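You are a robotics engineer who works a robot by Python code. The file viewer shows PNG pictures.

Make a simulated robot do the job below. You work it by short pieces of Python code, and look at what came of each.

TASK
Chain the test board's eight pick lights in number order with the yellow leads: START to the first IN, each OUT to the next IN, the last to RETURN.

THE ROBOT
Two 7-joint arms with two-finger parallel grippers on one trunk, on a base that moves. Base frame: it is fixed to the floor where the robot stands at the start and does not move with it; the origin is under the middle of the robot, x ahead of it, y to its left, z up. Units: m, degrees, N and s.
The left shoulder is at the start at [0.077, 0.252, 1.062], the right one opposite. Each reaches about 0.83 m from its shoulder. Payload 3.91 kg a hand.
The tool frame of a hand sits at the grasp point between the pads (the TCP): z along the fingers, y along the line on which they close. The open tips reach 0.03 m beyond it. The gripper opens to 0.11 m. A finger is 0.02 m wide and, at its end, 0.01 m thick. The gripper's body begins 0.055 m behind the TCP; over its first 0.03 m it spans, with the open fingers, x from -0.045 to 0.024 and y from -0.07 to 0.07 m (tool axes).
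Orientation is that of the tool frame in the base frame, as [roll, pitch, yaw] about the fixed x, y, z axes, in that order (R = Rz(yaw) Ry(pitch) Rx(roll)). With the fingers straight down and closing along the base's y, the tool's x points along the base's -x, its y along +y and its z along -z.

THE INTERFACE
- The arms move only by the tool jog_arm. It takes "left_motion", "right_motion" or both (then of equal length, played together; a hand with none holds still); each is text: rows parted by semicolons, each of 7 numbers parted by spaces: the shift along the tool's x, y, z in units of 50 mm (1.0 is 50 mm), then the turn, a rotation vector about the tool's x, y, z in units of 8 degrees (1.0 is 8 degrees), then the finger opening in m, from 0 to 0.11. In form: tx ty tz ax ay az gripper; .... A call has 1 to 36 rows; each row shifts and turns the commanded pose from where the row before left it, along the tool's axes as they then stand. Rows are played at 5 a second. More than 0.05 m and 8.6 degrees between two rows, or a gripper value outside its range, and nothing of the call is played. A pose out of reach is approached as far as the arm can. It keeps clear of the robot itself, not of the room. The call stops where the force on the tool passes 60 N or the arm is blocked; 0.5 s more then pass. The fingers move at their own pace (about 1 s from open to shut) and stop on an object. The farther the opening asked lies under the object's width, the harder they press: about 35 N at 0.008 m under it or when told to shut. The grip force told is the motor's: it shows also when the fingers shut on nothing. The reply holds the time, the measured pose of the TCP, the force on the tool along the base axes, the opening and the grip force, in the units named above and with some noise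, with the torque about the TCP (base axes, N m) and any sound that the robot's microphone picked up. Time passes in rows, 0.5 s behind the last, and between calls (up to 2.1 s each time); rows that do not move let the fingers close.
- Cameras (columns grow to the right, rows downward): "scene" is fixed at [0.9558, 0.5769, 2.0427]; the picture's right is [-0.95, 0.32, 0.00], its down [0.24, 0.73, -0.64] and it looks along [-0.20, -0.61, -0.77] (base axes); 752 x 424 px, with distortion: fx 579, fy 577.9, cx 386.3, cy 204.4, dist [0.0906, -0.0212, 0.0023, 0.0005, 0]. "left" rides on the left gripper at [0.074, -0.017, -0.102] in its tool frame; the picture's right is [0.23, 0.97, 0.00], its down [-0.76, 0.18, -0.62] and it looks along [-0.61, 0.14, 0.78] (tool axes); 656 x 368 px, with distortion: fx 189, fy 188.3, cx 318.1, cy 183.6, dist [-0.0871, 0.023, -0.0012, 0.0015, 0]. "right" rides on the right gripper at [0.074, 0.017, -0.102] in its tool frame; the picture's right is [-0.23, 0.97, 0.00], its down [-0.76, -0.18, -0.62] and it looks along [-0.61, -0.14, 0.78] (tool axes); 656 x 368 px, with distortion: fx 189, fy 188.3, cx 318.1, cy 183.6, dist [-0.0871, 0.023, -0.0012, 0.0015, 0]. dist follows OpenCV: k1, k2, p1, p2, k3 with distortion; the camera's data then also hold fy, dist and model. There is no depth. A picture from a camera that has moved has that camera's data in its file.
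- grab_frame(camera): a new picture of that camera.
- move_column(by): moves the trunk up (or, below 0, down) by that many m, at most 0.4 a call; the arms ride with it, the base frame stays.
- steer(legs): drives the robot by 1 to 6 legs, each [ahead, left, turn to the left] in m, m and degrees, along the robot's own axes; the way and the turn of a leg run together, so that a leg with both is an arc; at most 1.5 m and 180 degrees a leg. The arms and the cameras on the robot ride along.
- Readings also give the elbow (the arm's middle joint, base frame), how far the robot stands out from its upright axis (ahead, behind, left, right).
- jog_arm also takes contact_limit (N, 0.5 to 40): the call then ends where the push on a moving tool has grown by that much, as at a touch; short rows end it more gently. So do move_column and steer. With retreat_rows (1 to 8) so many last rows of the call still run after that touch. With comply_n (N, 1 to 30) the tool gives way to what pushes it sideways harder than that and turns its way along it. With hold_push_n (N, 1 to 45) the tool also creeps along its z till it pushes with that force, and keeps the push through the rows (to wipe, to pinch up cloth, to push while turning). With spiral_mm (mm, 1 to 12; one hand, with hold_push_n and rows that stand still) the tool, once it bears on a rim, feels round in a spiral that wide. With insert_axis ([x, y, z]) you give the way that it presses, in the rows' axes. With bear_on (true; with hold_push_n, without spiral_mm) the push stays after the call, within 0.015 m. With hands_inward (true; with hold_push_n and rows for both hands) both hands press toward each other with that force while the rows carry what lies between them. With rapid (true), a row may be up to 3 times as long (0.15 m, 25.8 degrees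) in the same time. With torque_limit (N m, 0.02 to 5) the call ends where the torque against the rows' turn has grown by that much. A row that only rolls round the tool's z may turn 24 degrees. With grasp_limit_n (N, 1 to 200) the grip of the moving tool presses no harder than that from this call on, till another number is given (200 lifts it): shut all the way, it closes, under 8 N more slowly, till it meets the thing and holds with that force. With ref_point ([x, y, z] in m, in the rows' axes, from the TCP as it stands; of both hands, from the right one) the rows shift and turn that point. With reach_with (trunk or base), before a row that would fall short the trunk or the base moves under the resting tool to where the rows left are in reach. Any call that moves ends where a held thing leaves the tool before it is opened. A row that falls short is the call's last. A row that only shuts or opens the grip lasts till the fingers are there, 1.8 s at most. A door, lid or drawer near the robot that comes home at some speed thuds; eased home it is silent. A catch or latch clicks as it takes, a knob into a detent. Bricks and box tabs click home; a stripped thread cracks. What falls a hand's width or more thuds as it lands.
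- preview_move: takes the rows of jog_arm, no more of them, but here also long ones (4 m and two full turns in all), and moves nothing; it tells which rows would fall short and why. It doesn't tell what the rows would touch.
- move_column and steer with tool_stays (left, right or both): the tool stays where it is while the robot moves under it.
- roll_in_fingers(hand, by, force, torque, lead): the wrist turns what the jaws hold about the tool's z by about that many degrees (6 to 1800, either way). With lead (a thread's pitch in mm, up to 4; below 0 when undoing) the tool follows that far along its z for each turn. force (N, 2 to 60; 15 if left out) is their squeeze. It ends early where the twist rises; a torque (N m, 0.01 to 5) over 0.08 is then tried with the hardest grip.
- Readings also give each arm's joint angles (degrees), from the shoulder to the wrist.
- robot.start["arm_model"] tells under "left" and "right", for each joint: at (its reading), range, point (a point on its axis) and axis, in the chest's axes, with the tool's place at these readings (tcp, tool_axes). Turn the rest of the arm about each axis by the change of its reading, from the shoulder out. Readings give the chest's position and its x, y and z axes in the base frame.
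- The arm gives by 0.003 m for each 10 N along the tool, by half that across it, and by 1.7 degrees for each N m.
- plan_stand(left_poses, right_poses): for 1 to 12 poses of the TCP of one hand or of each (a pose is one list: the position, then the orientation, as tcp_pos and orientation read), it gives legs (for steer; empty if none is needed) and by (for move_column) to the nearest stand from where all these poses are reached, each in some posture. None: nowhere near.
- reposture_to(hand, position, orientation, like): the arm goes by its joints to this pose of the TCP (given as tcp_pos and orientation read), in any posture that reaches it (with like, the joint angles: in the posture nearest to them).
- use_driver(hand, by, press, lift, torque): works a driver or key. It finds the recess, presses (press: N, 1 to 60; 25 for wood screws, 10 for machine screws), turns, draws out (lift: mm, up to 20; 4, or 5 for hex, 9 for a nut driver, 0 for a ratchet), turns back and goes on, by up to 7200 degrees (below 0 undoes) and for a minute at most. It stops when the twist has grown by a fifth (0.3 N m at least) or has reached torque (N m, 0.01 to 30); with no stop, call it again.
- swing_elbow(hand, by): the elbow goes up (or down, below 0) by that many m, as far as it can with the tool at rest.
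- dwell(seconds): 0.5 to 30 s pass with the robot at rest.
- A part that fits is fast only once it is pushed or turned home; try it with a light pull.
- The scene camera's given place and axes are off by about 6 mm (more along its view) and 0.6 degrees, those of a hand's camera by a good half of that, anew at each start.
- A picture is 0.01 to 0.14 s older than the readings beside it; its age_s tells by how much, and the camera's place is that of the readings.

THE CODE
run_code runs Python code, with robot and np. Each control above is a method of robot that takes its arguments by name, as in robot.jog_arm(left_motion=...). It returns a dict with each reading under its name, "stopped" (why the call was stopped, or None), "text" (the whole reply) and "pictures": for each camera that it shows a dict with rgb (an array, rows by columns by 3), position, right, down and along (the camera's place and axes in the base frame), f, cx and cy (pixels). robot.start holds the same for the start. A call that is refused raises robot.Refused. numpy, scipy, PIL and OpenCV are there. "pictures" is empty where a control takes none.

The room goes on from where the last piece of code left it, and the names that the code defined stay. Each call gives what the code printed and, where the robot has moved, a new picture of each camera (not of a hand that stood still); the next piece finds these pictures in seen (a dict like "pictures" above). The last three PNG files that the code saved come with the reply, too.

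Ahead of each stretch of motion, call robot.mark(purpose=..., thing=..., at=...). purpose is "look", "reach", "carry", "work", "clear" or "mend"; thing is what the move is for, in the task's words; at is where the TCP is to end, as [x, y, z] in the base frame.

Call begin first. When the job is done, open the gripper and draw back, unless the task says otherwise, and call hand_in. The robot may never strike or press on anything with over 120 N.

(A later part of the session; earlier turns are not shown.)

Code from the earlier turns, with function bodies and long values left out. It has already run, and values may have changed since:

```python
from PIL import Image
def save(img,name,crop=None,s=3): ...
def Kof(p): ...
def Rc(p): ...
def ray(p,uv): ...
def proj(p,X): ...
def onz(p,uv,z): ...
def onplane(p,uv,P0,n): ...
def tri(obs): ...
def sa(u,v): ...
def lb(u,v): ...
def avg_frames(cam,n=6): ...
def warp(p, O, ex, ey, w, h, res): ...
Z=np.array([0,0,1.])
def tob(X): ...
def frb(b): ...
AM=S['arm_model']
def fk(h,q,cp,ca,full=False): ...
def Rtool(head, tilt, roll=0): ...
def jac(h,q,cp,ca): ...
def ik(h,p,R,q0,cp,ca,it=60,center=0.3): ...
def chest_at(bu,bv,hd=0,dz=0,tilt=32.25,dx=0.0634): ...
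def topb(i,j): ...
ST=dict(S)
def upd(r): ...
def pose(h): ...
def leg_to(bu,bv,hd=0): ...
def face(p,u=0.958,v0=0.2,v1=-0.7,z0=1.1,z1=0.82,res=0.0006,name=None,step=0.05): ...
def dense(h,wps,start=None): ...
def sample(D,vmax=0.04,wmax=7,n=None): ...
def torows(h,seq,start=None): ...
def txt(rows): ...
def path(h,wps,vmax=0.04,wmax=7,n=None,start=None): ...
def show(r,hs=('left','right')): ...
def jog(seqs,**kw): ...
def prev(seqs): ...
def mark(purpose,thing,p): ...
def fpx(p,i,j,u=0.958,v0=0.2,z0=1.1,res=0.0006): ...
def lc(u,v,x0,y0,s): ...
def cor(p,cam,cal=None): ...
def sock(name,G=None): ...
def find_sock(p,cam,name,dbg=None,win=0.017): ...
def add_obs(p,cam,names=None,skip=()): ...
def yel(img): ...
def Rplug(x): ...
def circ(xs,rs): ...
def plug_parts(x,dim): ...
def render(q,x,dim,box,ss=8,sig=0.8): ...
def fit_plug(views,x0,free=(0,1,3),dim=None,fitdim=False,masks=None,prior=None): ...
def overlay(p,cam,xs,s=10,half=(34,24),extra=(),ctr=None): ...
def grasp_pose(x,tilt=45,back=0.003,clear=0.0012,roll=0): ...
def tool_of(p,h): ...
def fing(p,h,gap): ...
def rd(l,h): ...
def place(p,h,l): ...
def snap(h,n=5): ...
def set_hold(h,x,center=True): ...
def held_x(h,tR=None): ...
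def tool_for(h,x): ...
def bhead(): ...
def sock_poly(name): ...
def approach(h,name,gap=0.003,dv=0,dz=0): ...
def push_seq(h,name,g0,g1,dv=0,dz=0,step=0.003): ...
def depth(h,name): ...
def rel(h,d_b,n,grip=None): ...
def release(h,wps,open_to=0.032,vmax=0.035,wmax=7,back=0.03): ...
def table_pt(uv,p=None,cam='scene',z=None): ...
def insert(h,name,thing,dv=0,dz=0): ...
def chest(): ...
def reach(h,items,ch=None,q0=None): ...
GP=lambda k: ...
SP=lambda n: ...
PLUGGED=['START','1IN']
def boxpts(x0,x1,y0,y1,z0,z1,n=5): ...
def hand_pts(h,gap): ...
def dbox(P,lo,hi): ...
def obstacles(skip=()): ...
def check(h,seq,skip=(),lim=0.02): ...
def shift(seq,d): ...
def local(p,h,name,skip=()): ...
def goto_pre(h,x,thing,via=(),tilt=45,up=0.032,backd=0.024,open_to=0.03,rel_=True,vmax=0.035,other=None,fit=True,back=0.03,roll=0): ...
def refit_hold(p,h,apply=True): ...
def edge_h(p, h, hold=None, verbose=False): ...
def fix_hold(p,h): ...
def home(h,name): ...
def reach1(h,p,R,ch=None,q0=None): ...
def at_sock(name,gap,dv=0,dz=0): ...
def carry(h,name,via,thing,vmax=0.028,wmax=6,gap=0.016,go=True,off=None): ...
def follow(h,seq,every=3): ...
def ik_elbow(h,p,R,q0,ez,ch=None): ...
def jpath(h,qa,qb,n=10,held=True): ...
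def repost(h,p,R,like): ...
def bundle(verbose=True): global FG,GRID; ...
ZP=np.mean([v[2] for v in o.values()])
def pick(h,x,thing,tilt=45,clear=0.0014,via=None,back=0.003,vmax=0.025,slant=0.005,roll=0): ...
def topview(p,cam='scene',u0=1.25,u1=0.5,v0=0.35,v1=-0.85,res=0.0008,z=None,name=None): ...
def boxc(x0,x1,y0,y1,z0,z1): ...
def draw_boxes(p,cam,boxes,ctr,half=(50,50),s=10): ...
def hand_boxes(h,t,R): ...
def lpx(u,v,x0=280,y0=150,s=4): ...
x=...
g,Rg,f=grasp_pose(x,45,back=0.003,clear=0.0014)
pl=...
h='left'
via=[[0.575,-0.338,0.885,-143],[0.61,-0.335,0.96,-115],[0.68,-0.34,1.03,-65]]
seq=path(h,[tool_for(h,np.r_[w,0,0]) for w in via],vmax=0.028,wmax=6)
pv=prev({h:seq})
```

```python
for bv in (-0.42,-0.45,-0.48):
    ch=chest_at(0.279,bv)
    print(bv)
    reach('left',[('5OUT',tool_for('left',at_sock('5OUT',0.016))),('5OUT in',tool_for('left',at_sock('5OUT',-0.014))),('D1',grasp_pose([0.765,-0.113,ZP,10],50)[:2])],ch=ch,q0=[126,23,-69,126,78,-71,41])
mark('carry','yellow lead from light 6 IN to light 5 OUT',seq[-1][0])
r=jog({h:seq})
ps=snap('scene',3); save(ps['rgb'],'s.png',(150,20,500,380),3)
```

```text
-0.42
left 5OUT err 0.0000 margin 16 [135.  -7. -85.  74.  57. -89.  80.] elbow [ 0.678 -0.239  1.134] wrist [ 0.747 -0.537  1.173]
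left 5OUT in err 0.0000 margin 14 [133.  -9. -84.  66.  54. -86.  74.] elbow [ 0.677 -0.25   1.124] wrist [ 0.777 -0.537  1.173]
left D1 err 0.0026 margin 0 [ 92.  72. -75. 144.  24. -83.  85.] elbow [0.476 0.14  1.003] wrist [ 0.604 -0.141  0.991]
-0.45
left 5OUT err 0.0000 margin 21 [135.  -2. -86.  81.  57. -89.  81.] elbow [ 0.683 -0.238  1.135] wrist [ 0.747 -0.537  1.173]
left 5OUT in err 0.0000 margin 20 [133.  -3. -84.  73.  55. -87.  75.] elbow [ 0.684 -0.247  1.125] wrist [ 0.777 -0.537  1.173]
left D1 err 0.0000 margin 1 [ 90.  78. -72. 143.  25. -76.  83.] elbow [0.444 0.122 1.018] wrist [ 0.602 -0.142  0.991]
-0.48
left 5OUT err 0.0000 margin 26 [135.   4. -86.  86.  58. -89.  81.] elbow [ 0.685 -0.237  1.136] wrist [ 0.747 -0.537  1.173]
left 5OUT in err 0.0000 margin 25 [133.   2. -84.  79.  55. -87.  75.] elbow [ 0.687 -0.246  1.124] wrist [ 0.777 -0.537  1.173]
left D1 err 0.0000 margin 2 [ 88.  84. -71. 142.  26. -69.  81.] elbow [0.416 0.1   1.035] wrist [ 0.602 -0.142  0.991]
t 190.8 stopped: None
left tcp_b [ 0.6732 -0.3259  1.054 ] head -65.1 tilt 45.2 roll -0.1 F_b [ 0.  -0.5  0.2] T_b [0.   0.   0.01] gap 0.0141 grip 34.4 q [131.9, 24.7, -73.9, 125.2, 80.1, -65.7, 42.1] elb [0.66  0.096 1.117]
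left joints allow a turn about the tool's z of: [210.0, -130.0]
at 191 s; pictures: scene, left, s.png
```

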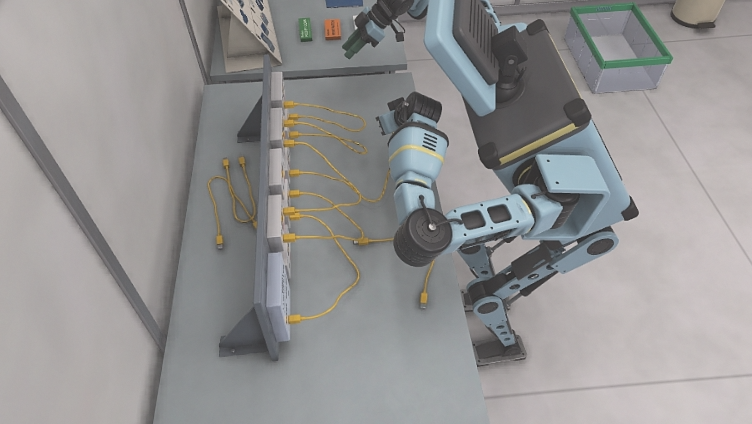

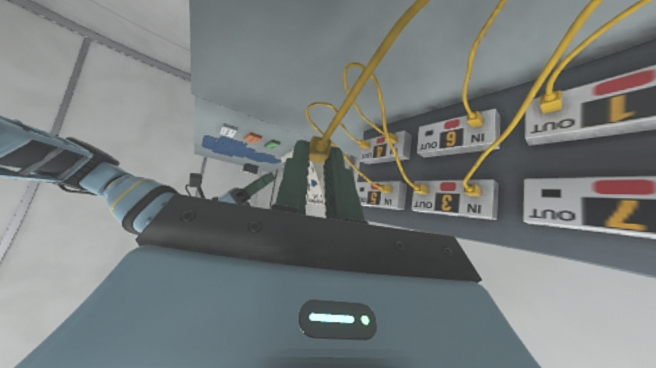

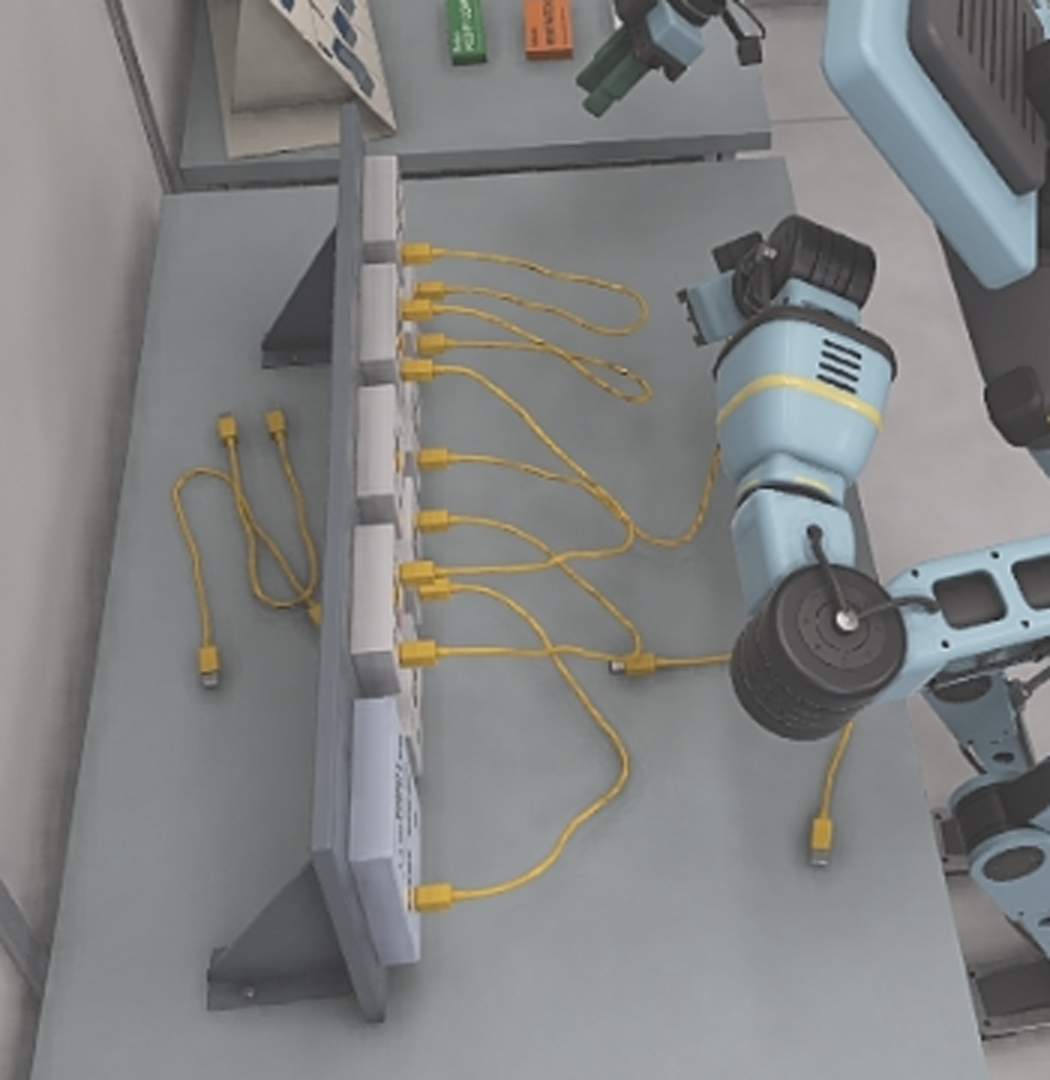

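```python
for bu,bv in ((0.25,-0.43),(0.23,-0.43),(0.23,-0.45),(0.21,-0.45)):
    ch=chest_at(bu,bv)
    print(bu,bv)
    R50=Rtool(0,50)
    reach('left',[('5OUT',tool_for('left',at_sock('5OUT',0.016))),('5OUT in',tool_for('left',at_sock('5OUT',-0.014))),('D1',grasp_pose([0.765,-0.113,ZP,10],50)[:2]),('6OUT in',(frb(sock('6OUT')+[-0.035,0,0.02]),R50)),('7IN',tool_for('left',at_sock('7IN',-0.014)))],ch=ch,q0=[126,23,-69,126,78,-71,41])
w=topview(ps,'scene',1.25,0.5,0.35,-0.85,name='t.png')
```

```text
0.25 -0.43
left 5OUT err 0.0000 margin 16 [133.  -7. -84.  69.  55. -87.  75.] elbow [ 0.651 -0.248  1.124] wrist [ 0.747 -0.537  1.173]
left 5OUT in err 0.0000 margin 13 [131. -10. -82.  60.  52. -84.  69.] elbow [ 0.649 -0.263  1.116] wrist [ 0.777 -0.537  1.173]
left D1 err 0.0000 margin 5 [ 93.  71. -73. 139.  26. -79.  81.] elbow [0.452 0.128 1.002] wrist [ 0.602 -0.142  0.991]
left 6OUT in err 0.0000 margin 32 [113.  18. -80.  94.  33. -83.  74.] elbow [ 0.652 -0.103  1.013] wrist [ 0.763 -0.389  1.048]
left 7IN err 0.0000 margin 35 [121.  47. -69.  98.  58. -80.  48.] elbow [0.578 0.046 1.068] wrist [ 0.781 -0.162  1.173]
0.23 -0.43
left 5OUT err 0.0000 margin 14 [132.  -9. -82.  63.  53. -85.  71.] elbow [ 0.63  -0.257  1.118] wrist [ 0.747 -0.537  1.173]
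left 5OUT in err 0.0000 margin 11 [131. -12. -80.  53.  51. -81.  64.] elbow [ 0.626 -0.275  1.112] wrist [ 0.777 -0.537  1.173]
left D1 err 0.0000 margin 9 [ 93.  69. -73. 135.  27. -78.  80.] elbow [0.443 0.122 0.998] wrist [ 0.602 -0.142  0.991]
left 6OUT in err 0.0000 margin 34 [112.  17. -78.  89.  33. -81.  71.] elbow [ 0.633 -0.112  1.008] wrist [ 0.763 -0.389  1.048]
left 7IN err 0.0000 margin 36 [121.  44. -69.  93.  58. -79.  45.] elbow [0.568 0.034 1.066] wrist [ 0.781 -0.162  1.173]
0.23 -0.45
left 5OUT err 0.0000 margin 18 [132.  -5. -82.  68.  53. -85.  71.] elbow [ 0.635 -0.255  1.118] wrist [ 0.747 -0.537  1.173]
left 5OUT in err 0.0000 margin 15 [130.  -8. -80.  58.  51. -82.  65.] elbow [ 0.632 -0.272  1.111] wrist [ 0.777 -0.537  1.173]
left D1 err 0.0000 margin 10 [ 92.  72. -71. 134.  28. -74.  78.] elbow [0.425 0.111 1.005] wrist [ 0.602 -0.142  0.991]
left 6OUT in err 0.0000 margin 34 [111.  20. -77.  91.  33. -81.  70.] elbow [ 0.629 -0.114  1.005] wrist [ 0.763 -0.389  1.048]
left 7IN err 0.0000 margin 37 [120.  46. -67.  93.  58. -78.  43.] elbow [0.56  0.024 1.063] wrist [ 0.781 -0.162  1.173]
0.21 -0.45
left 5OUT err 0.0000 margin 16 [131.  -7. -81.  62.  52. -83.  67.] elbow [ 0.613 -0.266  1.113] wrist [ 0.747 -0.537  1.173]
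left 5OUT in err 0.0000 margin 13 [130. -10. -79.  51.  50. -80.  61.] elbow [ 0.609 -0.287  1.108] wrist [ 0.777 -0.537  1.173]
left D1 err 0.0000 margin 14 [ 93.  70. -71. 130.  29. -73.  76.] elbow [0.417 0.105 1.   ] wrist [ 0.602 -0.142  0.991]
left 6OUT in err 0.0000 margin 37 [110.  18. -75.  86.  32. -78.  66.] elbow [ 0.611 -0.124  1.001] wrist [ 0.763 -0.389  1.048]
left 7IN err 0.0000 margin 38 [120.  43. -66.  87.  58. -77.  40.] elbow [0.551 0.011 1.062] wrist [ 0.781 -0.162  1.173]
at 191 s; pictures: t.png
```

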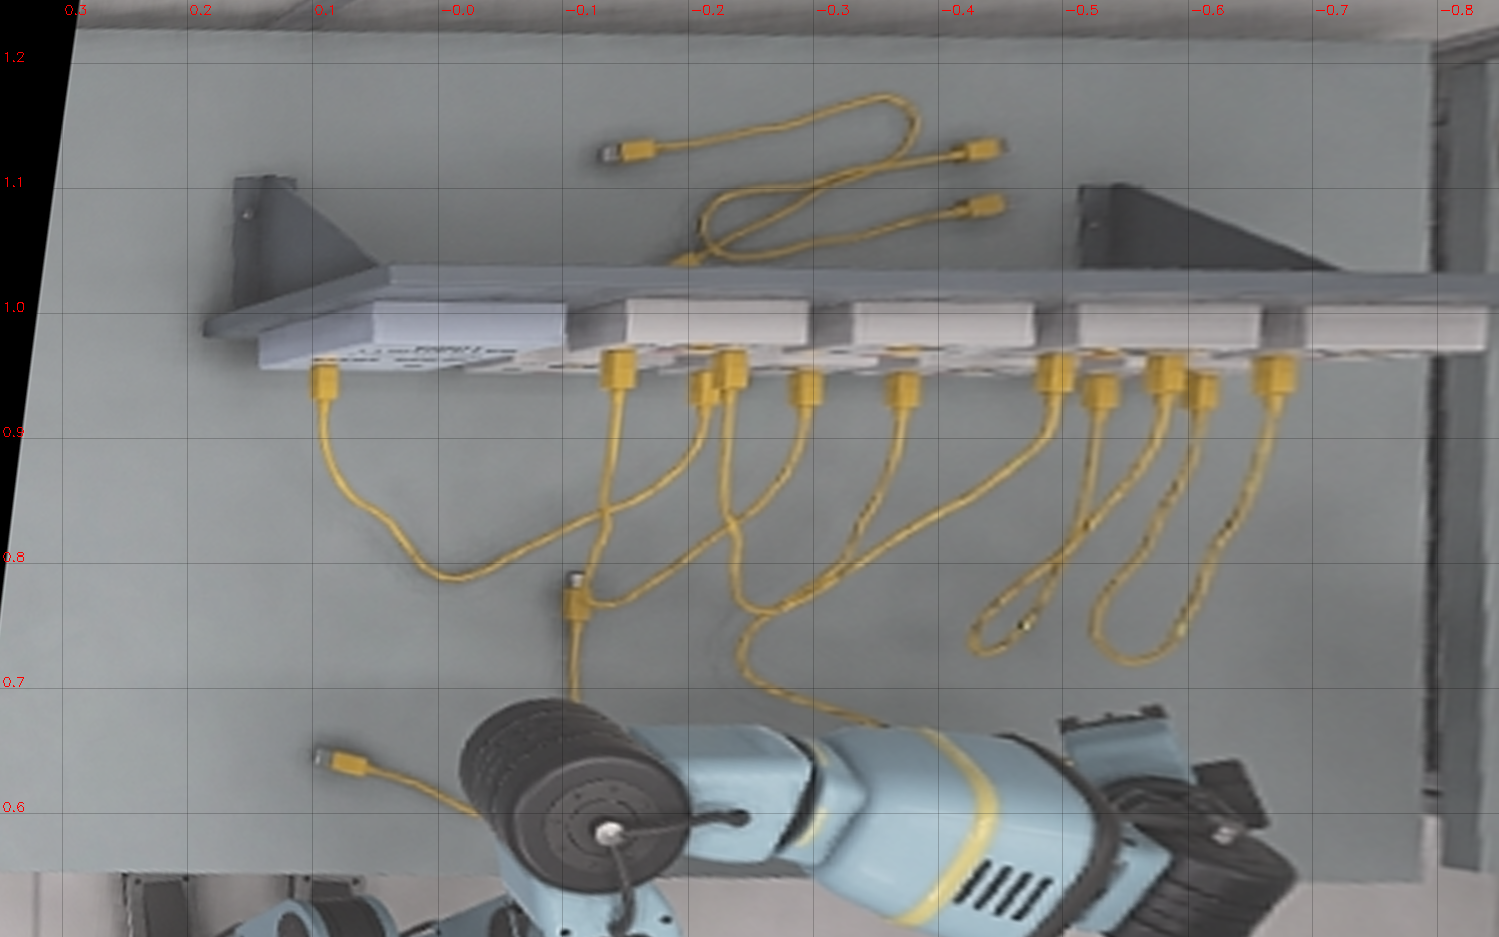

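```python
for bu,bv in ((0.25,-0.45),(0.24,-0.46),(0.25,-0.47)):
    d=frb([0.279-bu,-0.272-bv,0])
    wps=[tool_for('left',np.r_[w,0,0]) for w in ([0.76,-0.545,1.04,-25],)]+[tool_for('left',at_sock('5OUT',0.016)),tool_for('left',at_sock('5OUT',-0.016))]
    wps=[(p+d,R) for p,R in wps]
    seq=path('left',wps,vmax=0.035); print(bu,bv); prev({'left':seq})
```

```text
0.25 -0.45
12 rows: every row is in reach
0.24 -0.46
12 rows: every row is in reach
0.25 -0.47
12 rows: every row is in reach
at 191 s; pictures: scene
```

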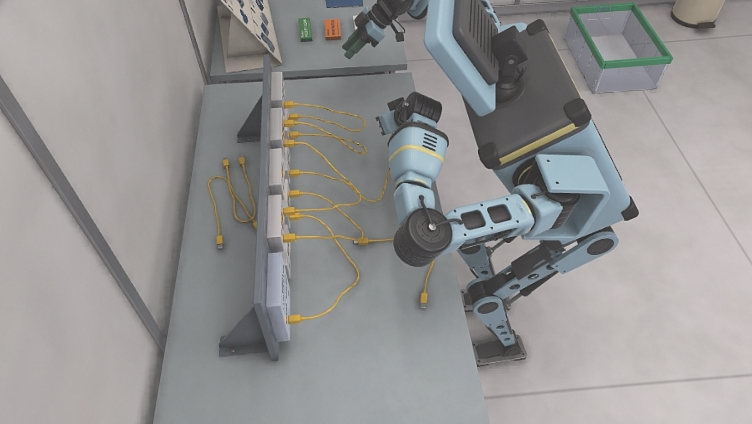

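```python
for uv in [(593,92),(655,88),(570,40)]:
    print(table_pt(uv,ps,'scene',0.0))
print([ (k,v) for k,v in ST.items() if 'stand' in k])
leg=leg_to(0.245,-0.45); print(leg)
```

```text
[-0.5942 -1.5853  0.    ]
[-0.9289 -1.5746  0.    ]
[-0.6212 -2.064   0.    ]
[('stands out', [0.497, 0.312, 0.431, 0.654])]
[-0.03415617896497408, -0.17761767099043735, -0.1999999999999993]
at 191 s; pictures: none, as the robot has not moved
```

```python
mark('carry','yellow lead from light 6 IN to light 5 OUT',pose('left')[0]+frb([-0.034,-0.178,0]))
r=upd(robot.steer(legs=[leg])); show(r)
print(tob(np.r_[ST['robot x, y, heading'][:2],0]),ST['robot x, y, heading'])
print(held_x('left'))
ps=snap('scene',3); save(ps['rgb'],'s.png',(150,0,500,360),3)
```

```text
t 193.3 stopped: None
left tcp_b [ 0.6395 -0.5019  1.0536] head -65.5 tilt 45.1 roll -0.1 F_b [ 0.5 -0.5 -0.5] T_b [0.01 0.   0.  ] gap 0.014 grip 35.0 q [131.9, 24.7, -73.9, 125.2, 80.2, -65.6, 41.9] elb [ 0.626 -0.081  1.119]
right tcp_b [ 0.7052 -0.8551  1.0392] head 5.1 tilt 44.9 roll 0.2 F_b [0.5 0.3 0.1] T_b [ 0.01  0.   -0.01] gap 0.0302 grip 0.1 q [116.4, 92.2, -60.5, 129.6, 80.6, -70.2, 35.2] elb [ 0.332 -1.032  1.073]
[ 0.2399 -0.4491  0.    ] [0.1396, -0.4897, -12.6]
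[  0.6466  -0.5175   1.0301 -65.4707  -0.1     -0.0706]
at 193 s; pictures: scene, right, left, s.png
```

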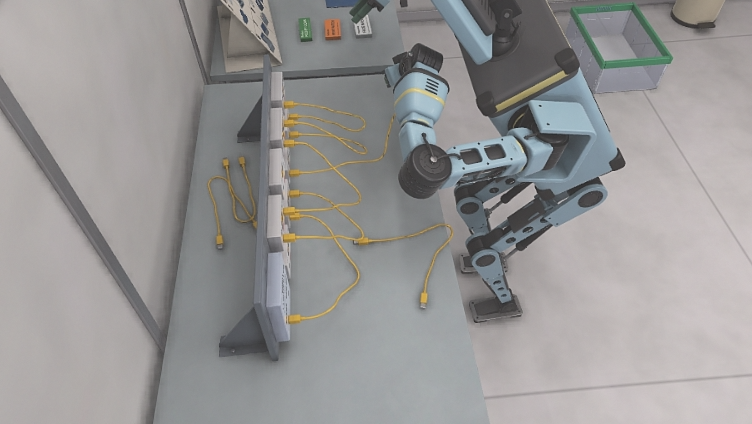

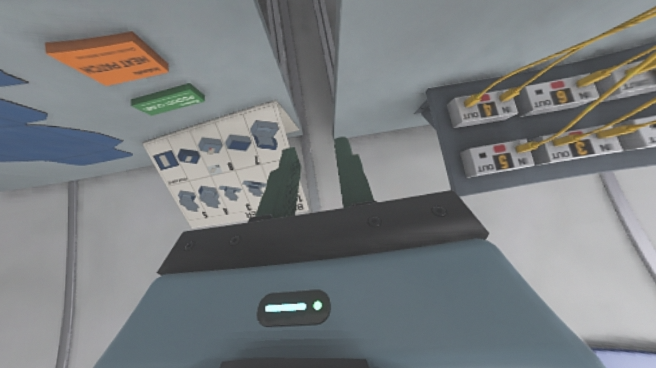

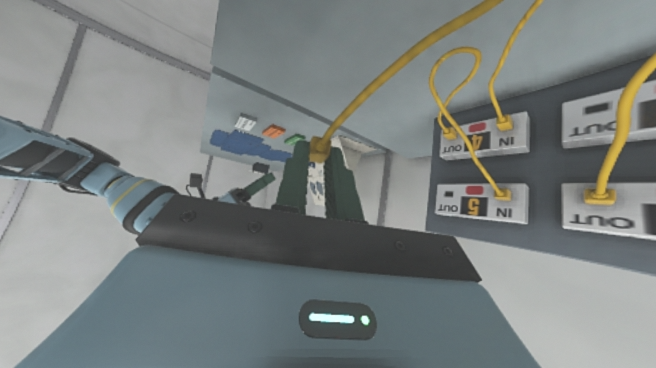

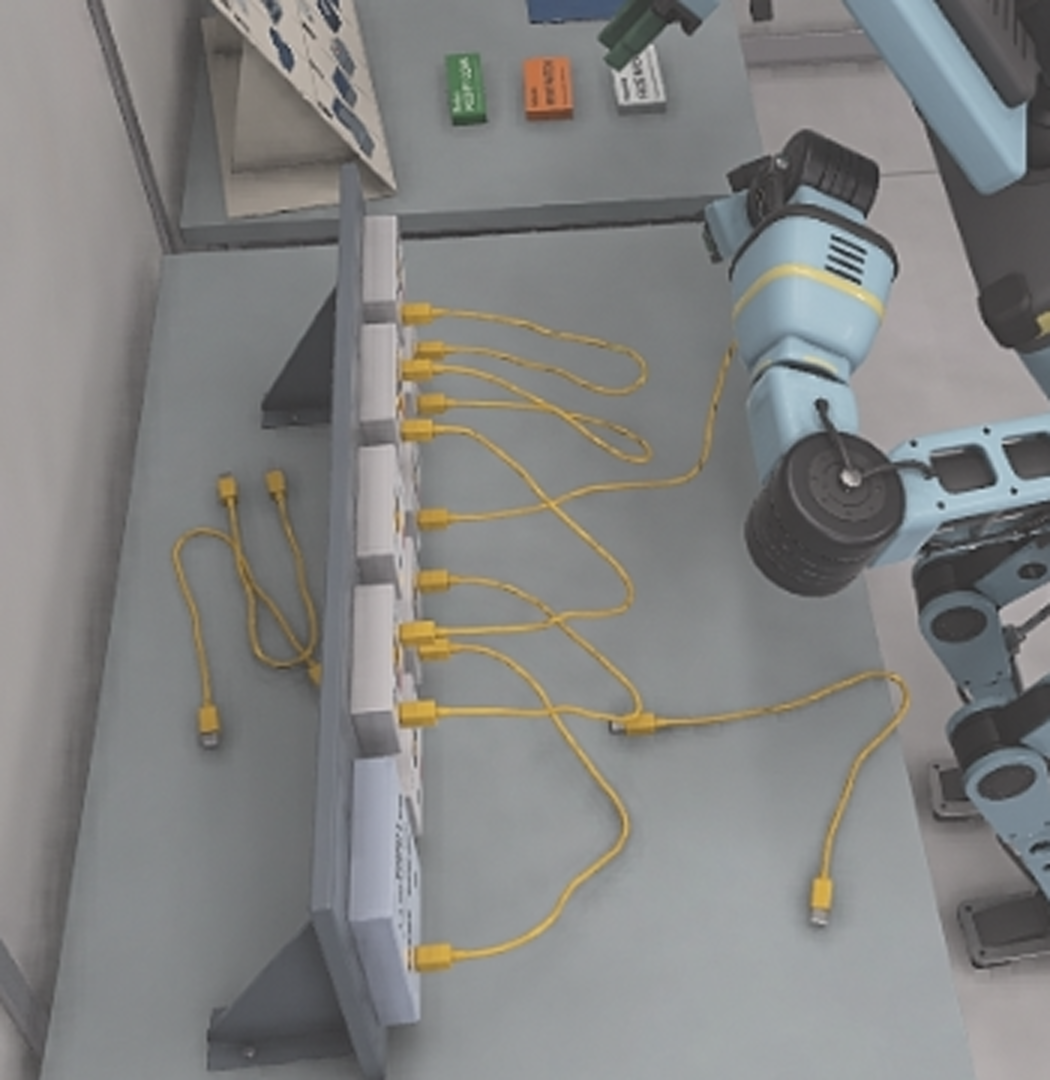

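```python
thing='yellow lead from light 6 IN to light 5 OUT'
p=carry('left','5OUT',[[0.73,-0.555,1.045,-35],[0.83,-0.55,1.025,-6]],thing)
if p is not None:
    dv,dz=local(p,'left','5OUT'); print(edge_h(p,'left')*1000)
```

```text
close: {}
14 rows: every row is in reach
t 196.4 stopped: None
left tcp_b [ 0.8821 -0.542   1.0328] head -0.8 tilt 44.7 roll -0.1 F_b [-0.8  0.1 -0.7] T_b [-0.03 -0.03  0.01] gap 0.0141 grip 35.4 q [136.3, -4.9, -89.9, 68.7, 60.3, -81.4, 75.4] elb [ 0.637 -0.255  1.142]
left joints allow a turn about the tool's z of: [250.0, -120.0]
held [ 0.8991 -0.5423  1.0092 -0.7707  0.3    -0.0711]
[('6OUT', [-1.8, 0.0])] -> [-1.07 -0.17]
[ 0.3 -0.3]
at 196 s; pictures: scene, left, a.png
```

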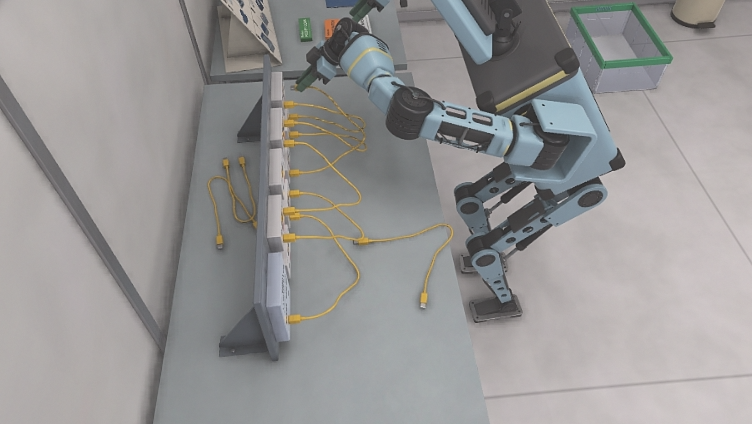

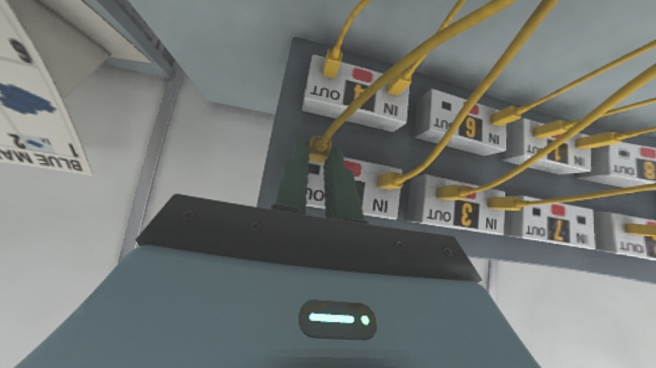

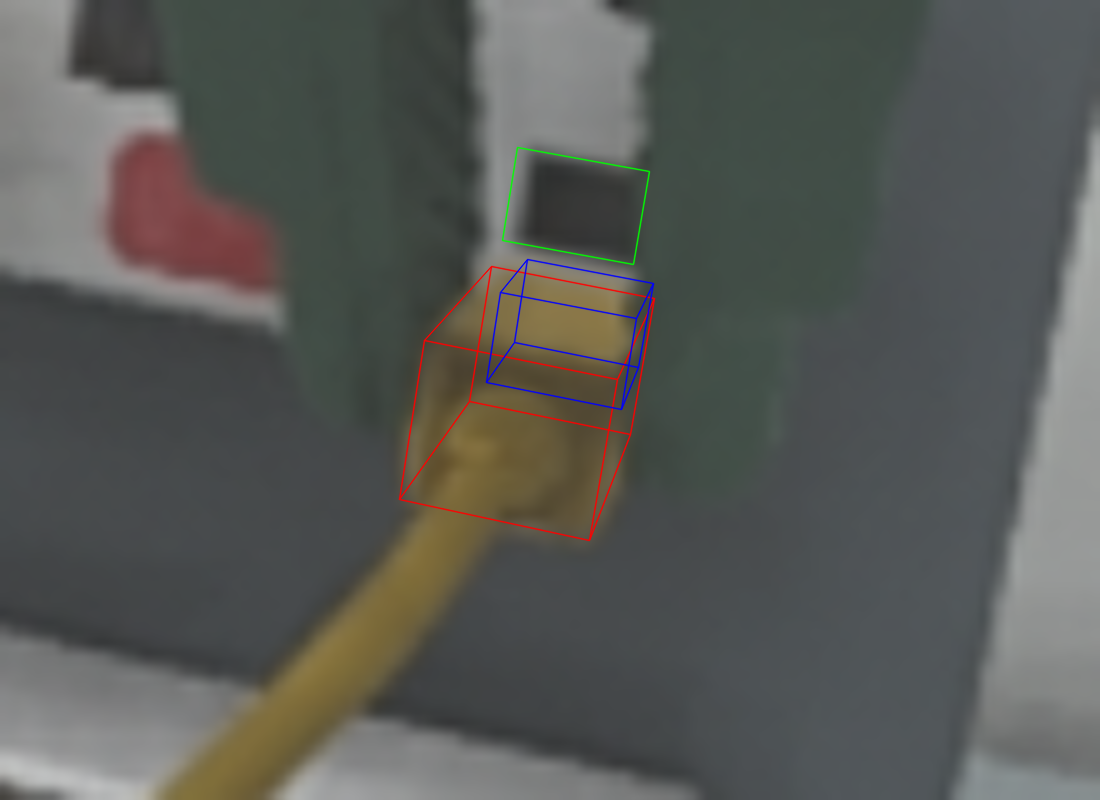

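```python
if fix_hold(p,'left'):
    ok=insert('left','5OUT',thing,-0.0014,-0.0001); print(ok)
    if ok: PLUGGED.append('5OUT')
```

```text
edges mm [ 0.3 -0.3]
t 198.0 stopped: None
left tcp_b [ 0.9005 -0.5387  1.0402] head -0.1 tilt 45.1 roll -0.0 F_b [-3.1  1.4 -1.5] T_b [-0.01  0.05  0.07] gap 0.014 grip 35.3 q [136.2, -6.5, -89.4, 62.9, 60.1, -80.0, 71.9] elb [ 0.635 -0.261  1.138]
left joints allow a turn about the tool's z of: [240.0, -120.0]
nose tip from socket (in, left, up) mm [2.8 0.1 1.2] angles [-0.1 -0.1 -0. ]
nose tip from socket (in, left, up) mm [2.8 0.1 1.2] angles [-0.1 -0.1 -0. ]
t 199.4 stopped: None
left tcp_b [ 0.9118 -0.5389  1.0393] head 0.2 tilt 44.3 roll 0.3 F_b [-16.5   6.2  -1.8] T_b [0.1  0.32 0.18] gap 0.014 grip 34.8 q [135.7, -8.3, -88.9, 57.6, 60.7, -78.9, 68.5] elb [ 0.631 -0.272  1.134]
left joints allow a turn about the tool's z of: [190.0, -110.0]
heard: snap
nose tip from socket (in, left, up) mm [13.7  0.2 -0.3] angles [0.2 0.7 0.3]
t 200.2 stopped: None
left tcp_b [ 0.9118 -0.5393  1.0383] head 0.0 tilt 45.4 roll -0.1 F_b [ 3.8 -0.7  0.2] T_b [-0.04 -0.08 -0.03] gap 0.014 grip 35.6 q [135.6, -7.1, -89.0, 60.4, 59.4, -78.9, 70.3] elb [ 0.639 -0.264  1.138]
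left joints allow a turn about the tool's z of: [240.0, -120.0]
nose tip from socket (in, left, up) mm [14.2 -0.5 -0.5] angles [ 0.  -0.4 -0.1]
True
at 200 s; pictures: scene, left
```

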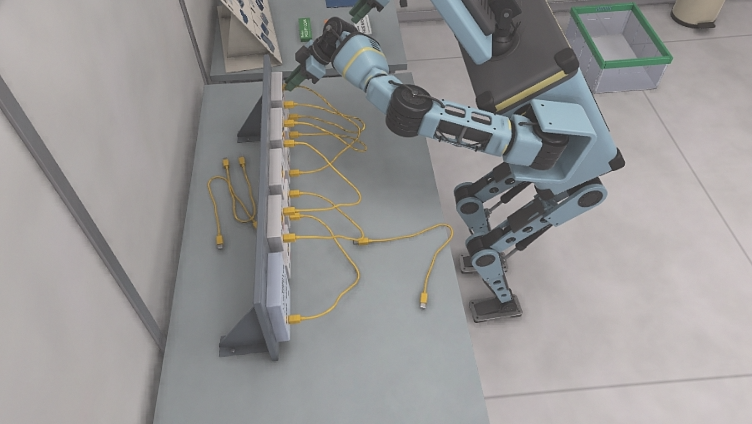

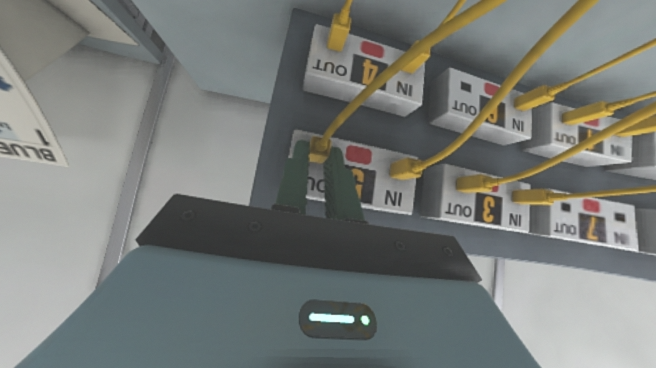

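```python
ps=snap('scene',5)
xD1,e=fit_plug([(ps,'scene')],[0.768,-0.112,ZP,0,0,0]); print(xD1,e)
xD0,e=fit_plug([(ps,'scene')],[0.64,0.072,ZP,80,0,0]); print(xD0,e)
im=np.hstack([overlay(ps,'scene',[xD1],s=12,half=(28,22)),overlay(ps,'scene',[xD0],s=12,half=(28,22))]); Image.fromarray(im).save('o.png')
print(AM['left']['range'])
q0=[93,69,-73,135,27,-78,80]
for t in (15,25,45):
    reach('left',[('D0 t%d h%d'%(t,hd),grasp_pose([u_,v_,ZP,hd],t)[:2]) for u_,v_,hd in ((0.64,0.075,80),(0.66,-0.02,100),(0.68,-0.06,120))],q0=q0)
```

```text
[ 0.7687 -0.1101  0.8472 -5.635   0.      0.    ] 0.16612048
[ 0.6406  0.0747  0.8472 73.8351  0.      0.    ] 0.065836534
[[-66.0, 170.0], [-23.0, 147.0], [-147.0, 147.0], [2.0, 144.0], [-164.0, 164.0], [-115.0, 115.0], [-172.0, 172.0]]
left D0 t15 h80 err 0.0000 margin 22 [ 85.  91. -54. 118.  76. -93. 107.] elbow [0.344 0.139 1.063] wrist [0.631 0.025 1.057]
left D0 t15 h100 err 0.0000 margin 12 [ 116.   76.  -84.  120.   80. -103.  143.] elbow [0.427 0.122 1.051] wrist [ 0.669 -0.07   1.057]
left D0 t15 h120 err 0.0000 margin 5 [ 125.   68.  -93.  115.   87. -103.  167.] elbow [0.475 0.102 1.064] wrist [ 0.705 -0.104  1.057]
left D0 t25 h80 err 0.0000 margin 16 [ 89.  89. -59. 123.  65. -99. 113.] elbow [0.355 0.139 1.055] wrist [ 0.625 -0.011  1.046]
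left D0 t25 h100 err 0.0000 margin 6 [ 124.   71.  -94.  121.   76. -109.  148.] elbow [0.456 0.111 1.061] wrist [ 0.675 -0.106  1.046]
left D0 t25 h120 err 0.0000 margin 2 [ 131.   61. -104.  112.   88. -108.  170.] elbow [0.507 0.082 1.082] wrist [ 0.723 -0.135  1.046]
left D0 t45 h80 err 0.0000 margin 4 [ 100.   83.  -77.  131.   45. -111.  123.] elbow [0.387 0.133 1.038] wrist [ 0.614 -0.074  1.005]
left D0 t45 h100 err 0.0036 margin 0 [ 136.   58. -117.  120.   74. -115.  160.] elbow [0.517 0.073 1.094] wrist [ 0.686 -0.169  1.005]
left D0 t45 h120 err 0.0087 margin 0 [ 140.   45. -124.  104.   93. -112.  172.] elbow [0.566 0.023 1.121] wrist [ 0.756 -0.191  1.005]
at 200 s; pictures: o.png
```

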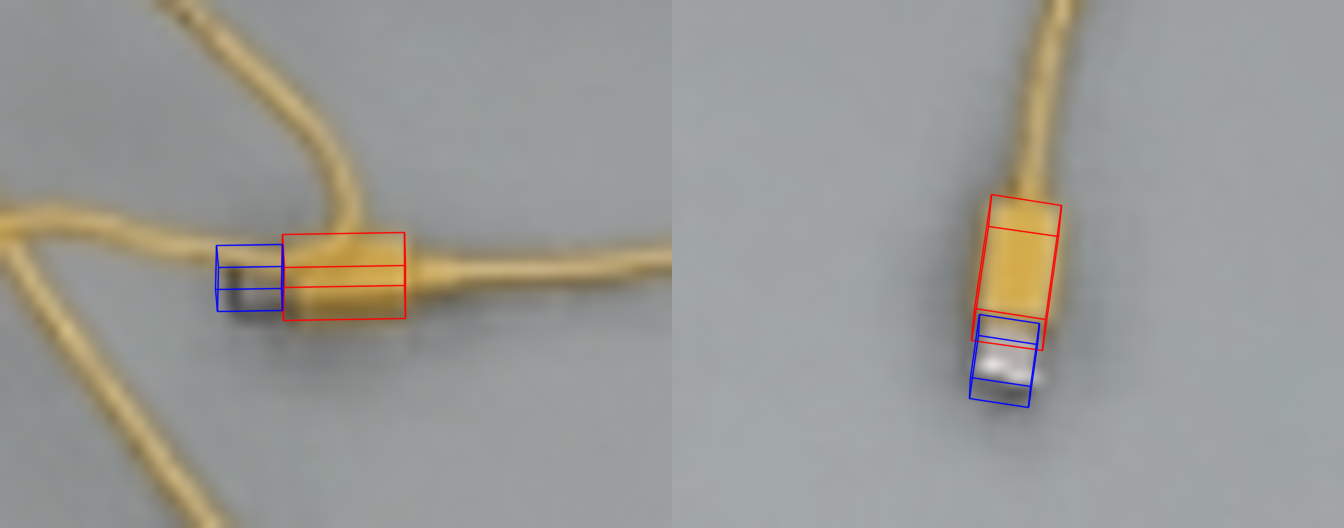

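```python
thing='yellow lead for light 6 OUT to light 7 IN'
x0=np.array([0.767,-0.111,ZP,-4,0,0])
p,x=goto_pre('left',x0,thing,via=[(frb([0.82,-0.50,1.10]),Rtool(0,46)),(frb([0.70,-0.28,1.05]),Rtool(-2,48)),(frb([0.69,-0.13,0.96]),Rtool(-4,50))],tilt=50,up=0.028,backd=0.034,vmax=0.04)
ps=snap('scene',4); pr=snap('right',4)
save(ps['rgb'],'s.png',(230,50,480,330),4); save(pr['rgb'],'r.png',(400,0,656,220),4)
```

```text
close: {('finger', 'mods'): (0.0194, 0), ('finger', '5OUT'): (0.0072, 0), ('finger', 'table'): (0.0012, 17), ('cam', 'table'): (0.0135, 17)}
19 rows: left hand would fall short: row 13, 14, 15, 16 (row 13: joint 4 at its end (1 is at the shoulder); short by 0.018 m and 0.0 degrees; another posture of the arm reaches the last pose; with reach_with the robot looks for a place from which the rows are in reach)
at 200 s; pictures: scene, s.png, r.png
```

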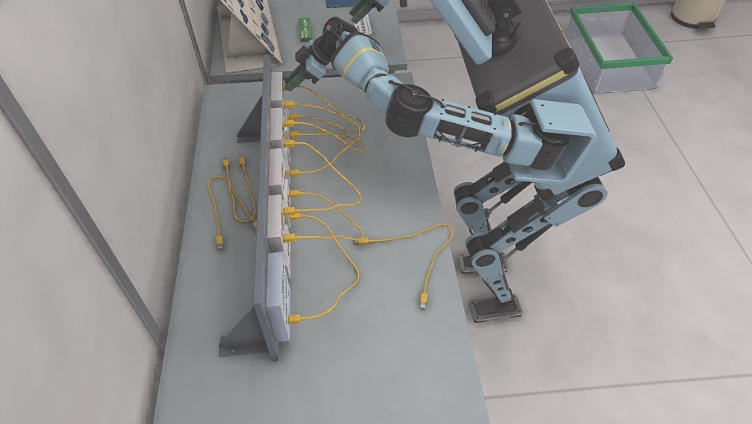

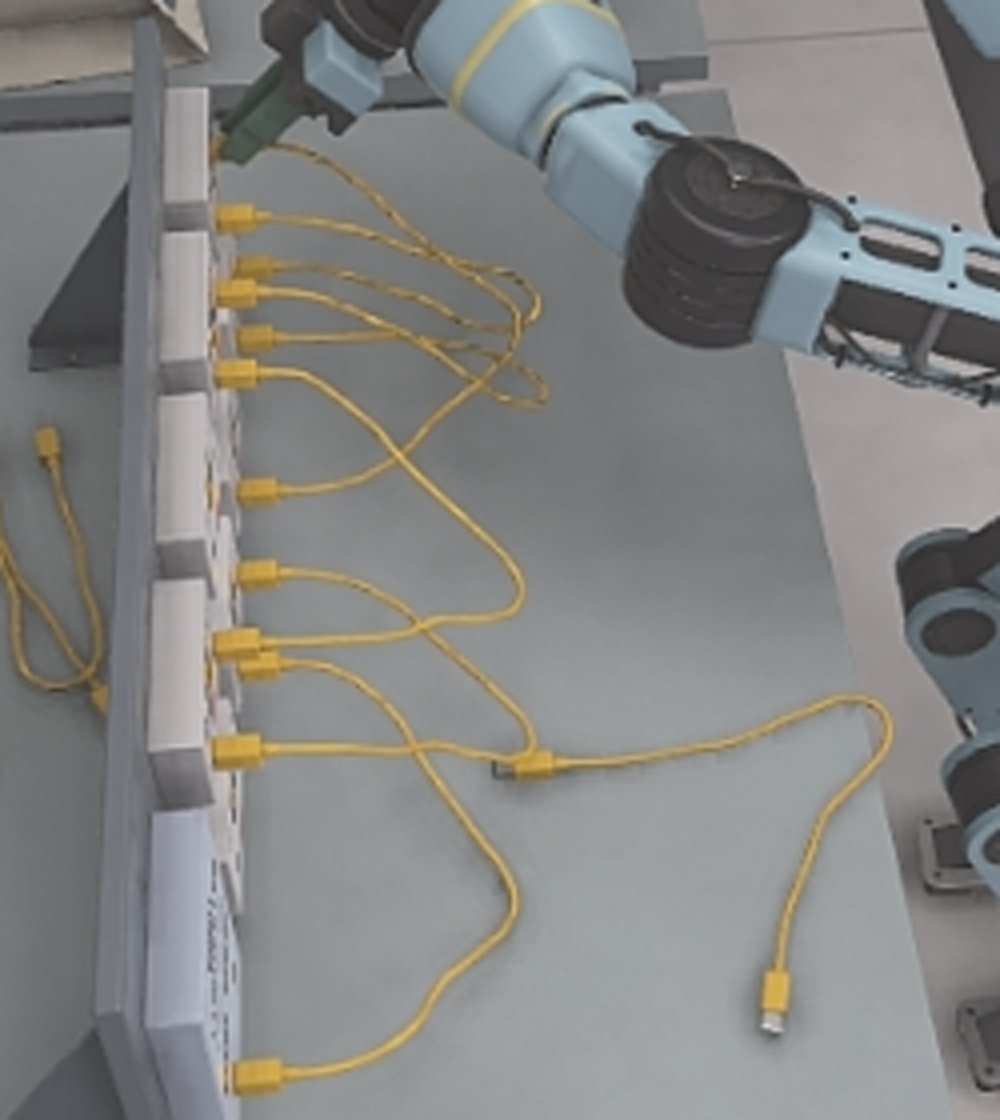

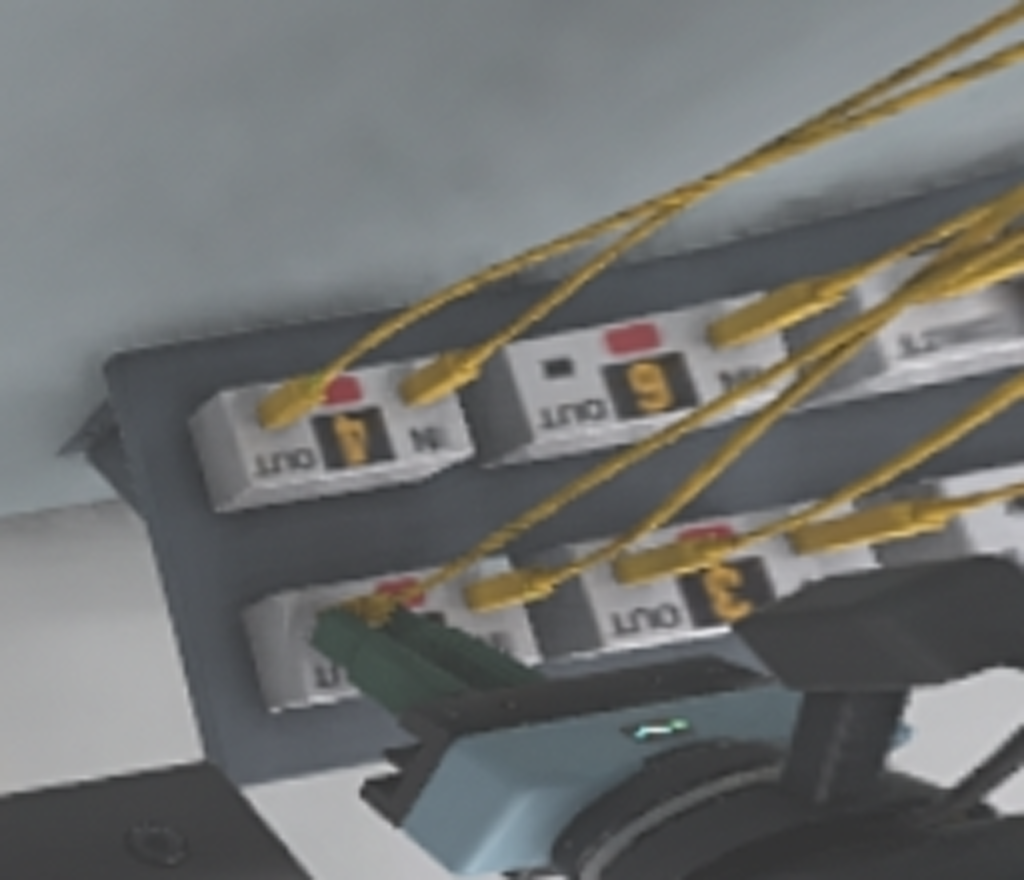

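```python
p,x=goto_pre('left',x0,thing,via=[(frb([0.82,-0.50,1.10]),Rtool(0,44)),(frb([0.735,-0.28,1.06]),Rtool(-2,38)),(frb([0.708,-0.125,0.96]),Rtool(-4,44))],tilt=50,up=0.028,backd=0.030,vmax=0.04)
ps=snap('scene',4)
save(ps['rgb'],'s.png',(230,50,480,330),4)
```

```text
close: {('finger', 'mods'): (0.0191, 0), ('finger', '5OUT'): (0.0071, 0), ('finger', 'table'): (0.0012, 17), ('cam', 'table'): (0.0135, 17)}
19 rows: every row is in reach
t 204.9 stopped: None
left tcp_b [ 0.7166 -0.106   0.8995] head -4.5 tilt 49.6 roll 0.1 F_b [-0.   0.2  0.8] T_b [ 0.03  0.01 -0.03] gap 0.0299 grip 0.1 q [111.4, 86.3, -86.9, 140.3, 39.5, -57.4, 65.0] elb [0.368 0.135 1.05 ]
left joints allow a turn about the tool's z of: [240.0, -100.0]
fit [ 0.7658 -0.1095  0.8472 -1.2918  0.      0.    ] 0.14 roll 0.5 0.147
at 205 s; pictures: scene, left, a.png, s.png
```

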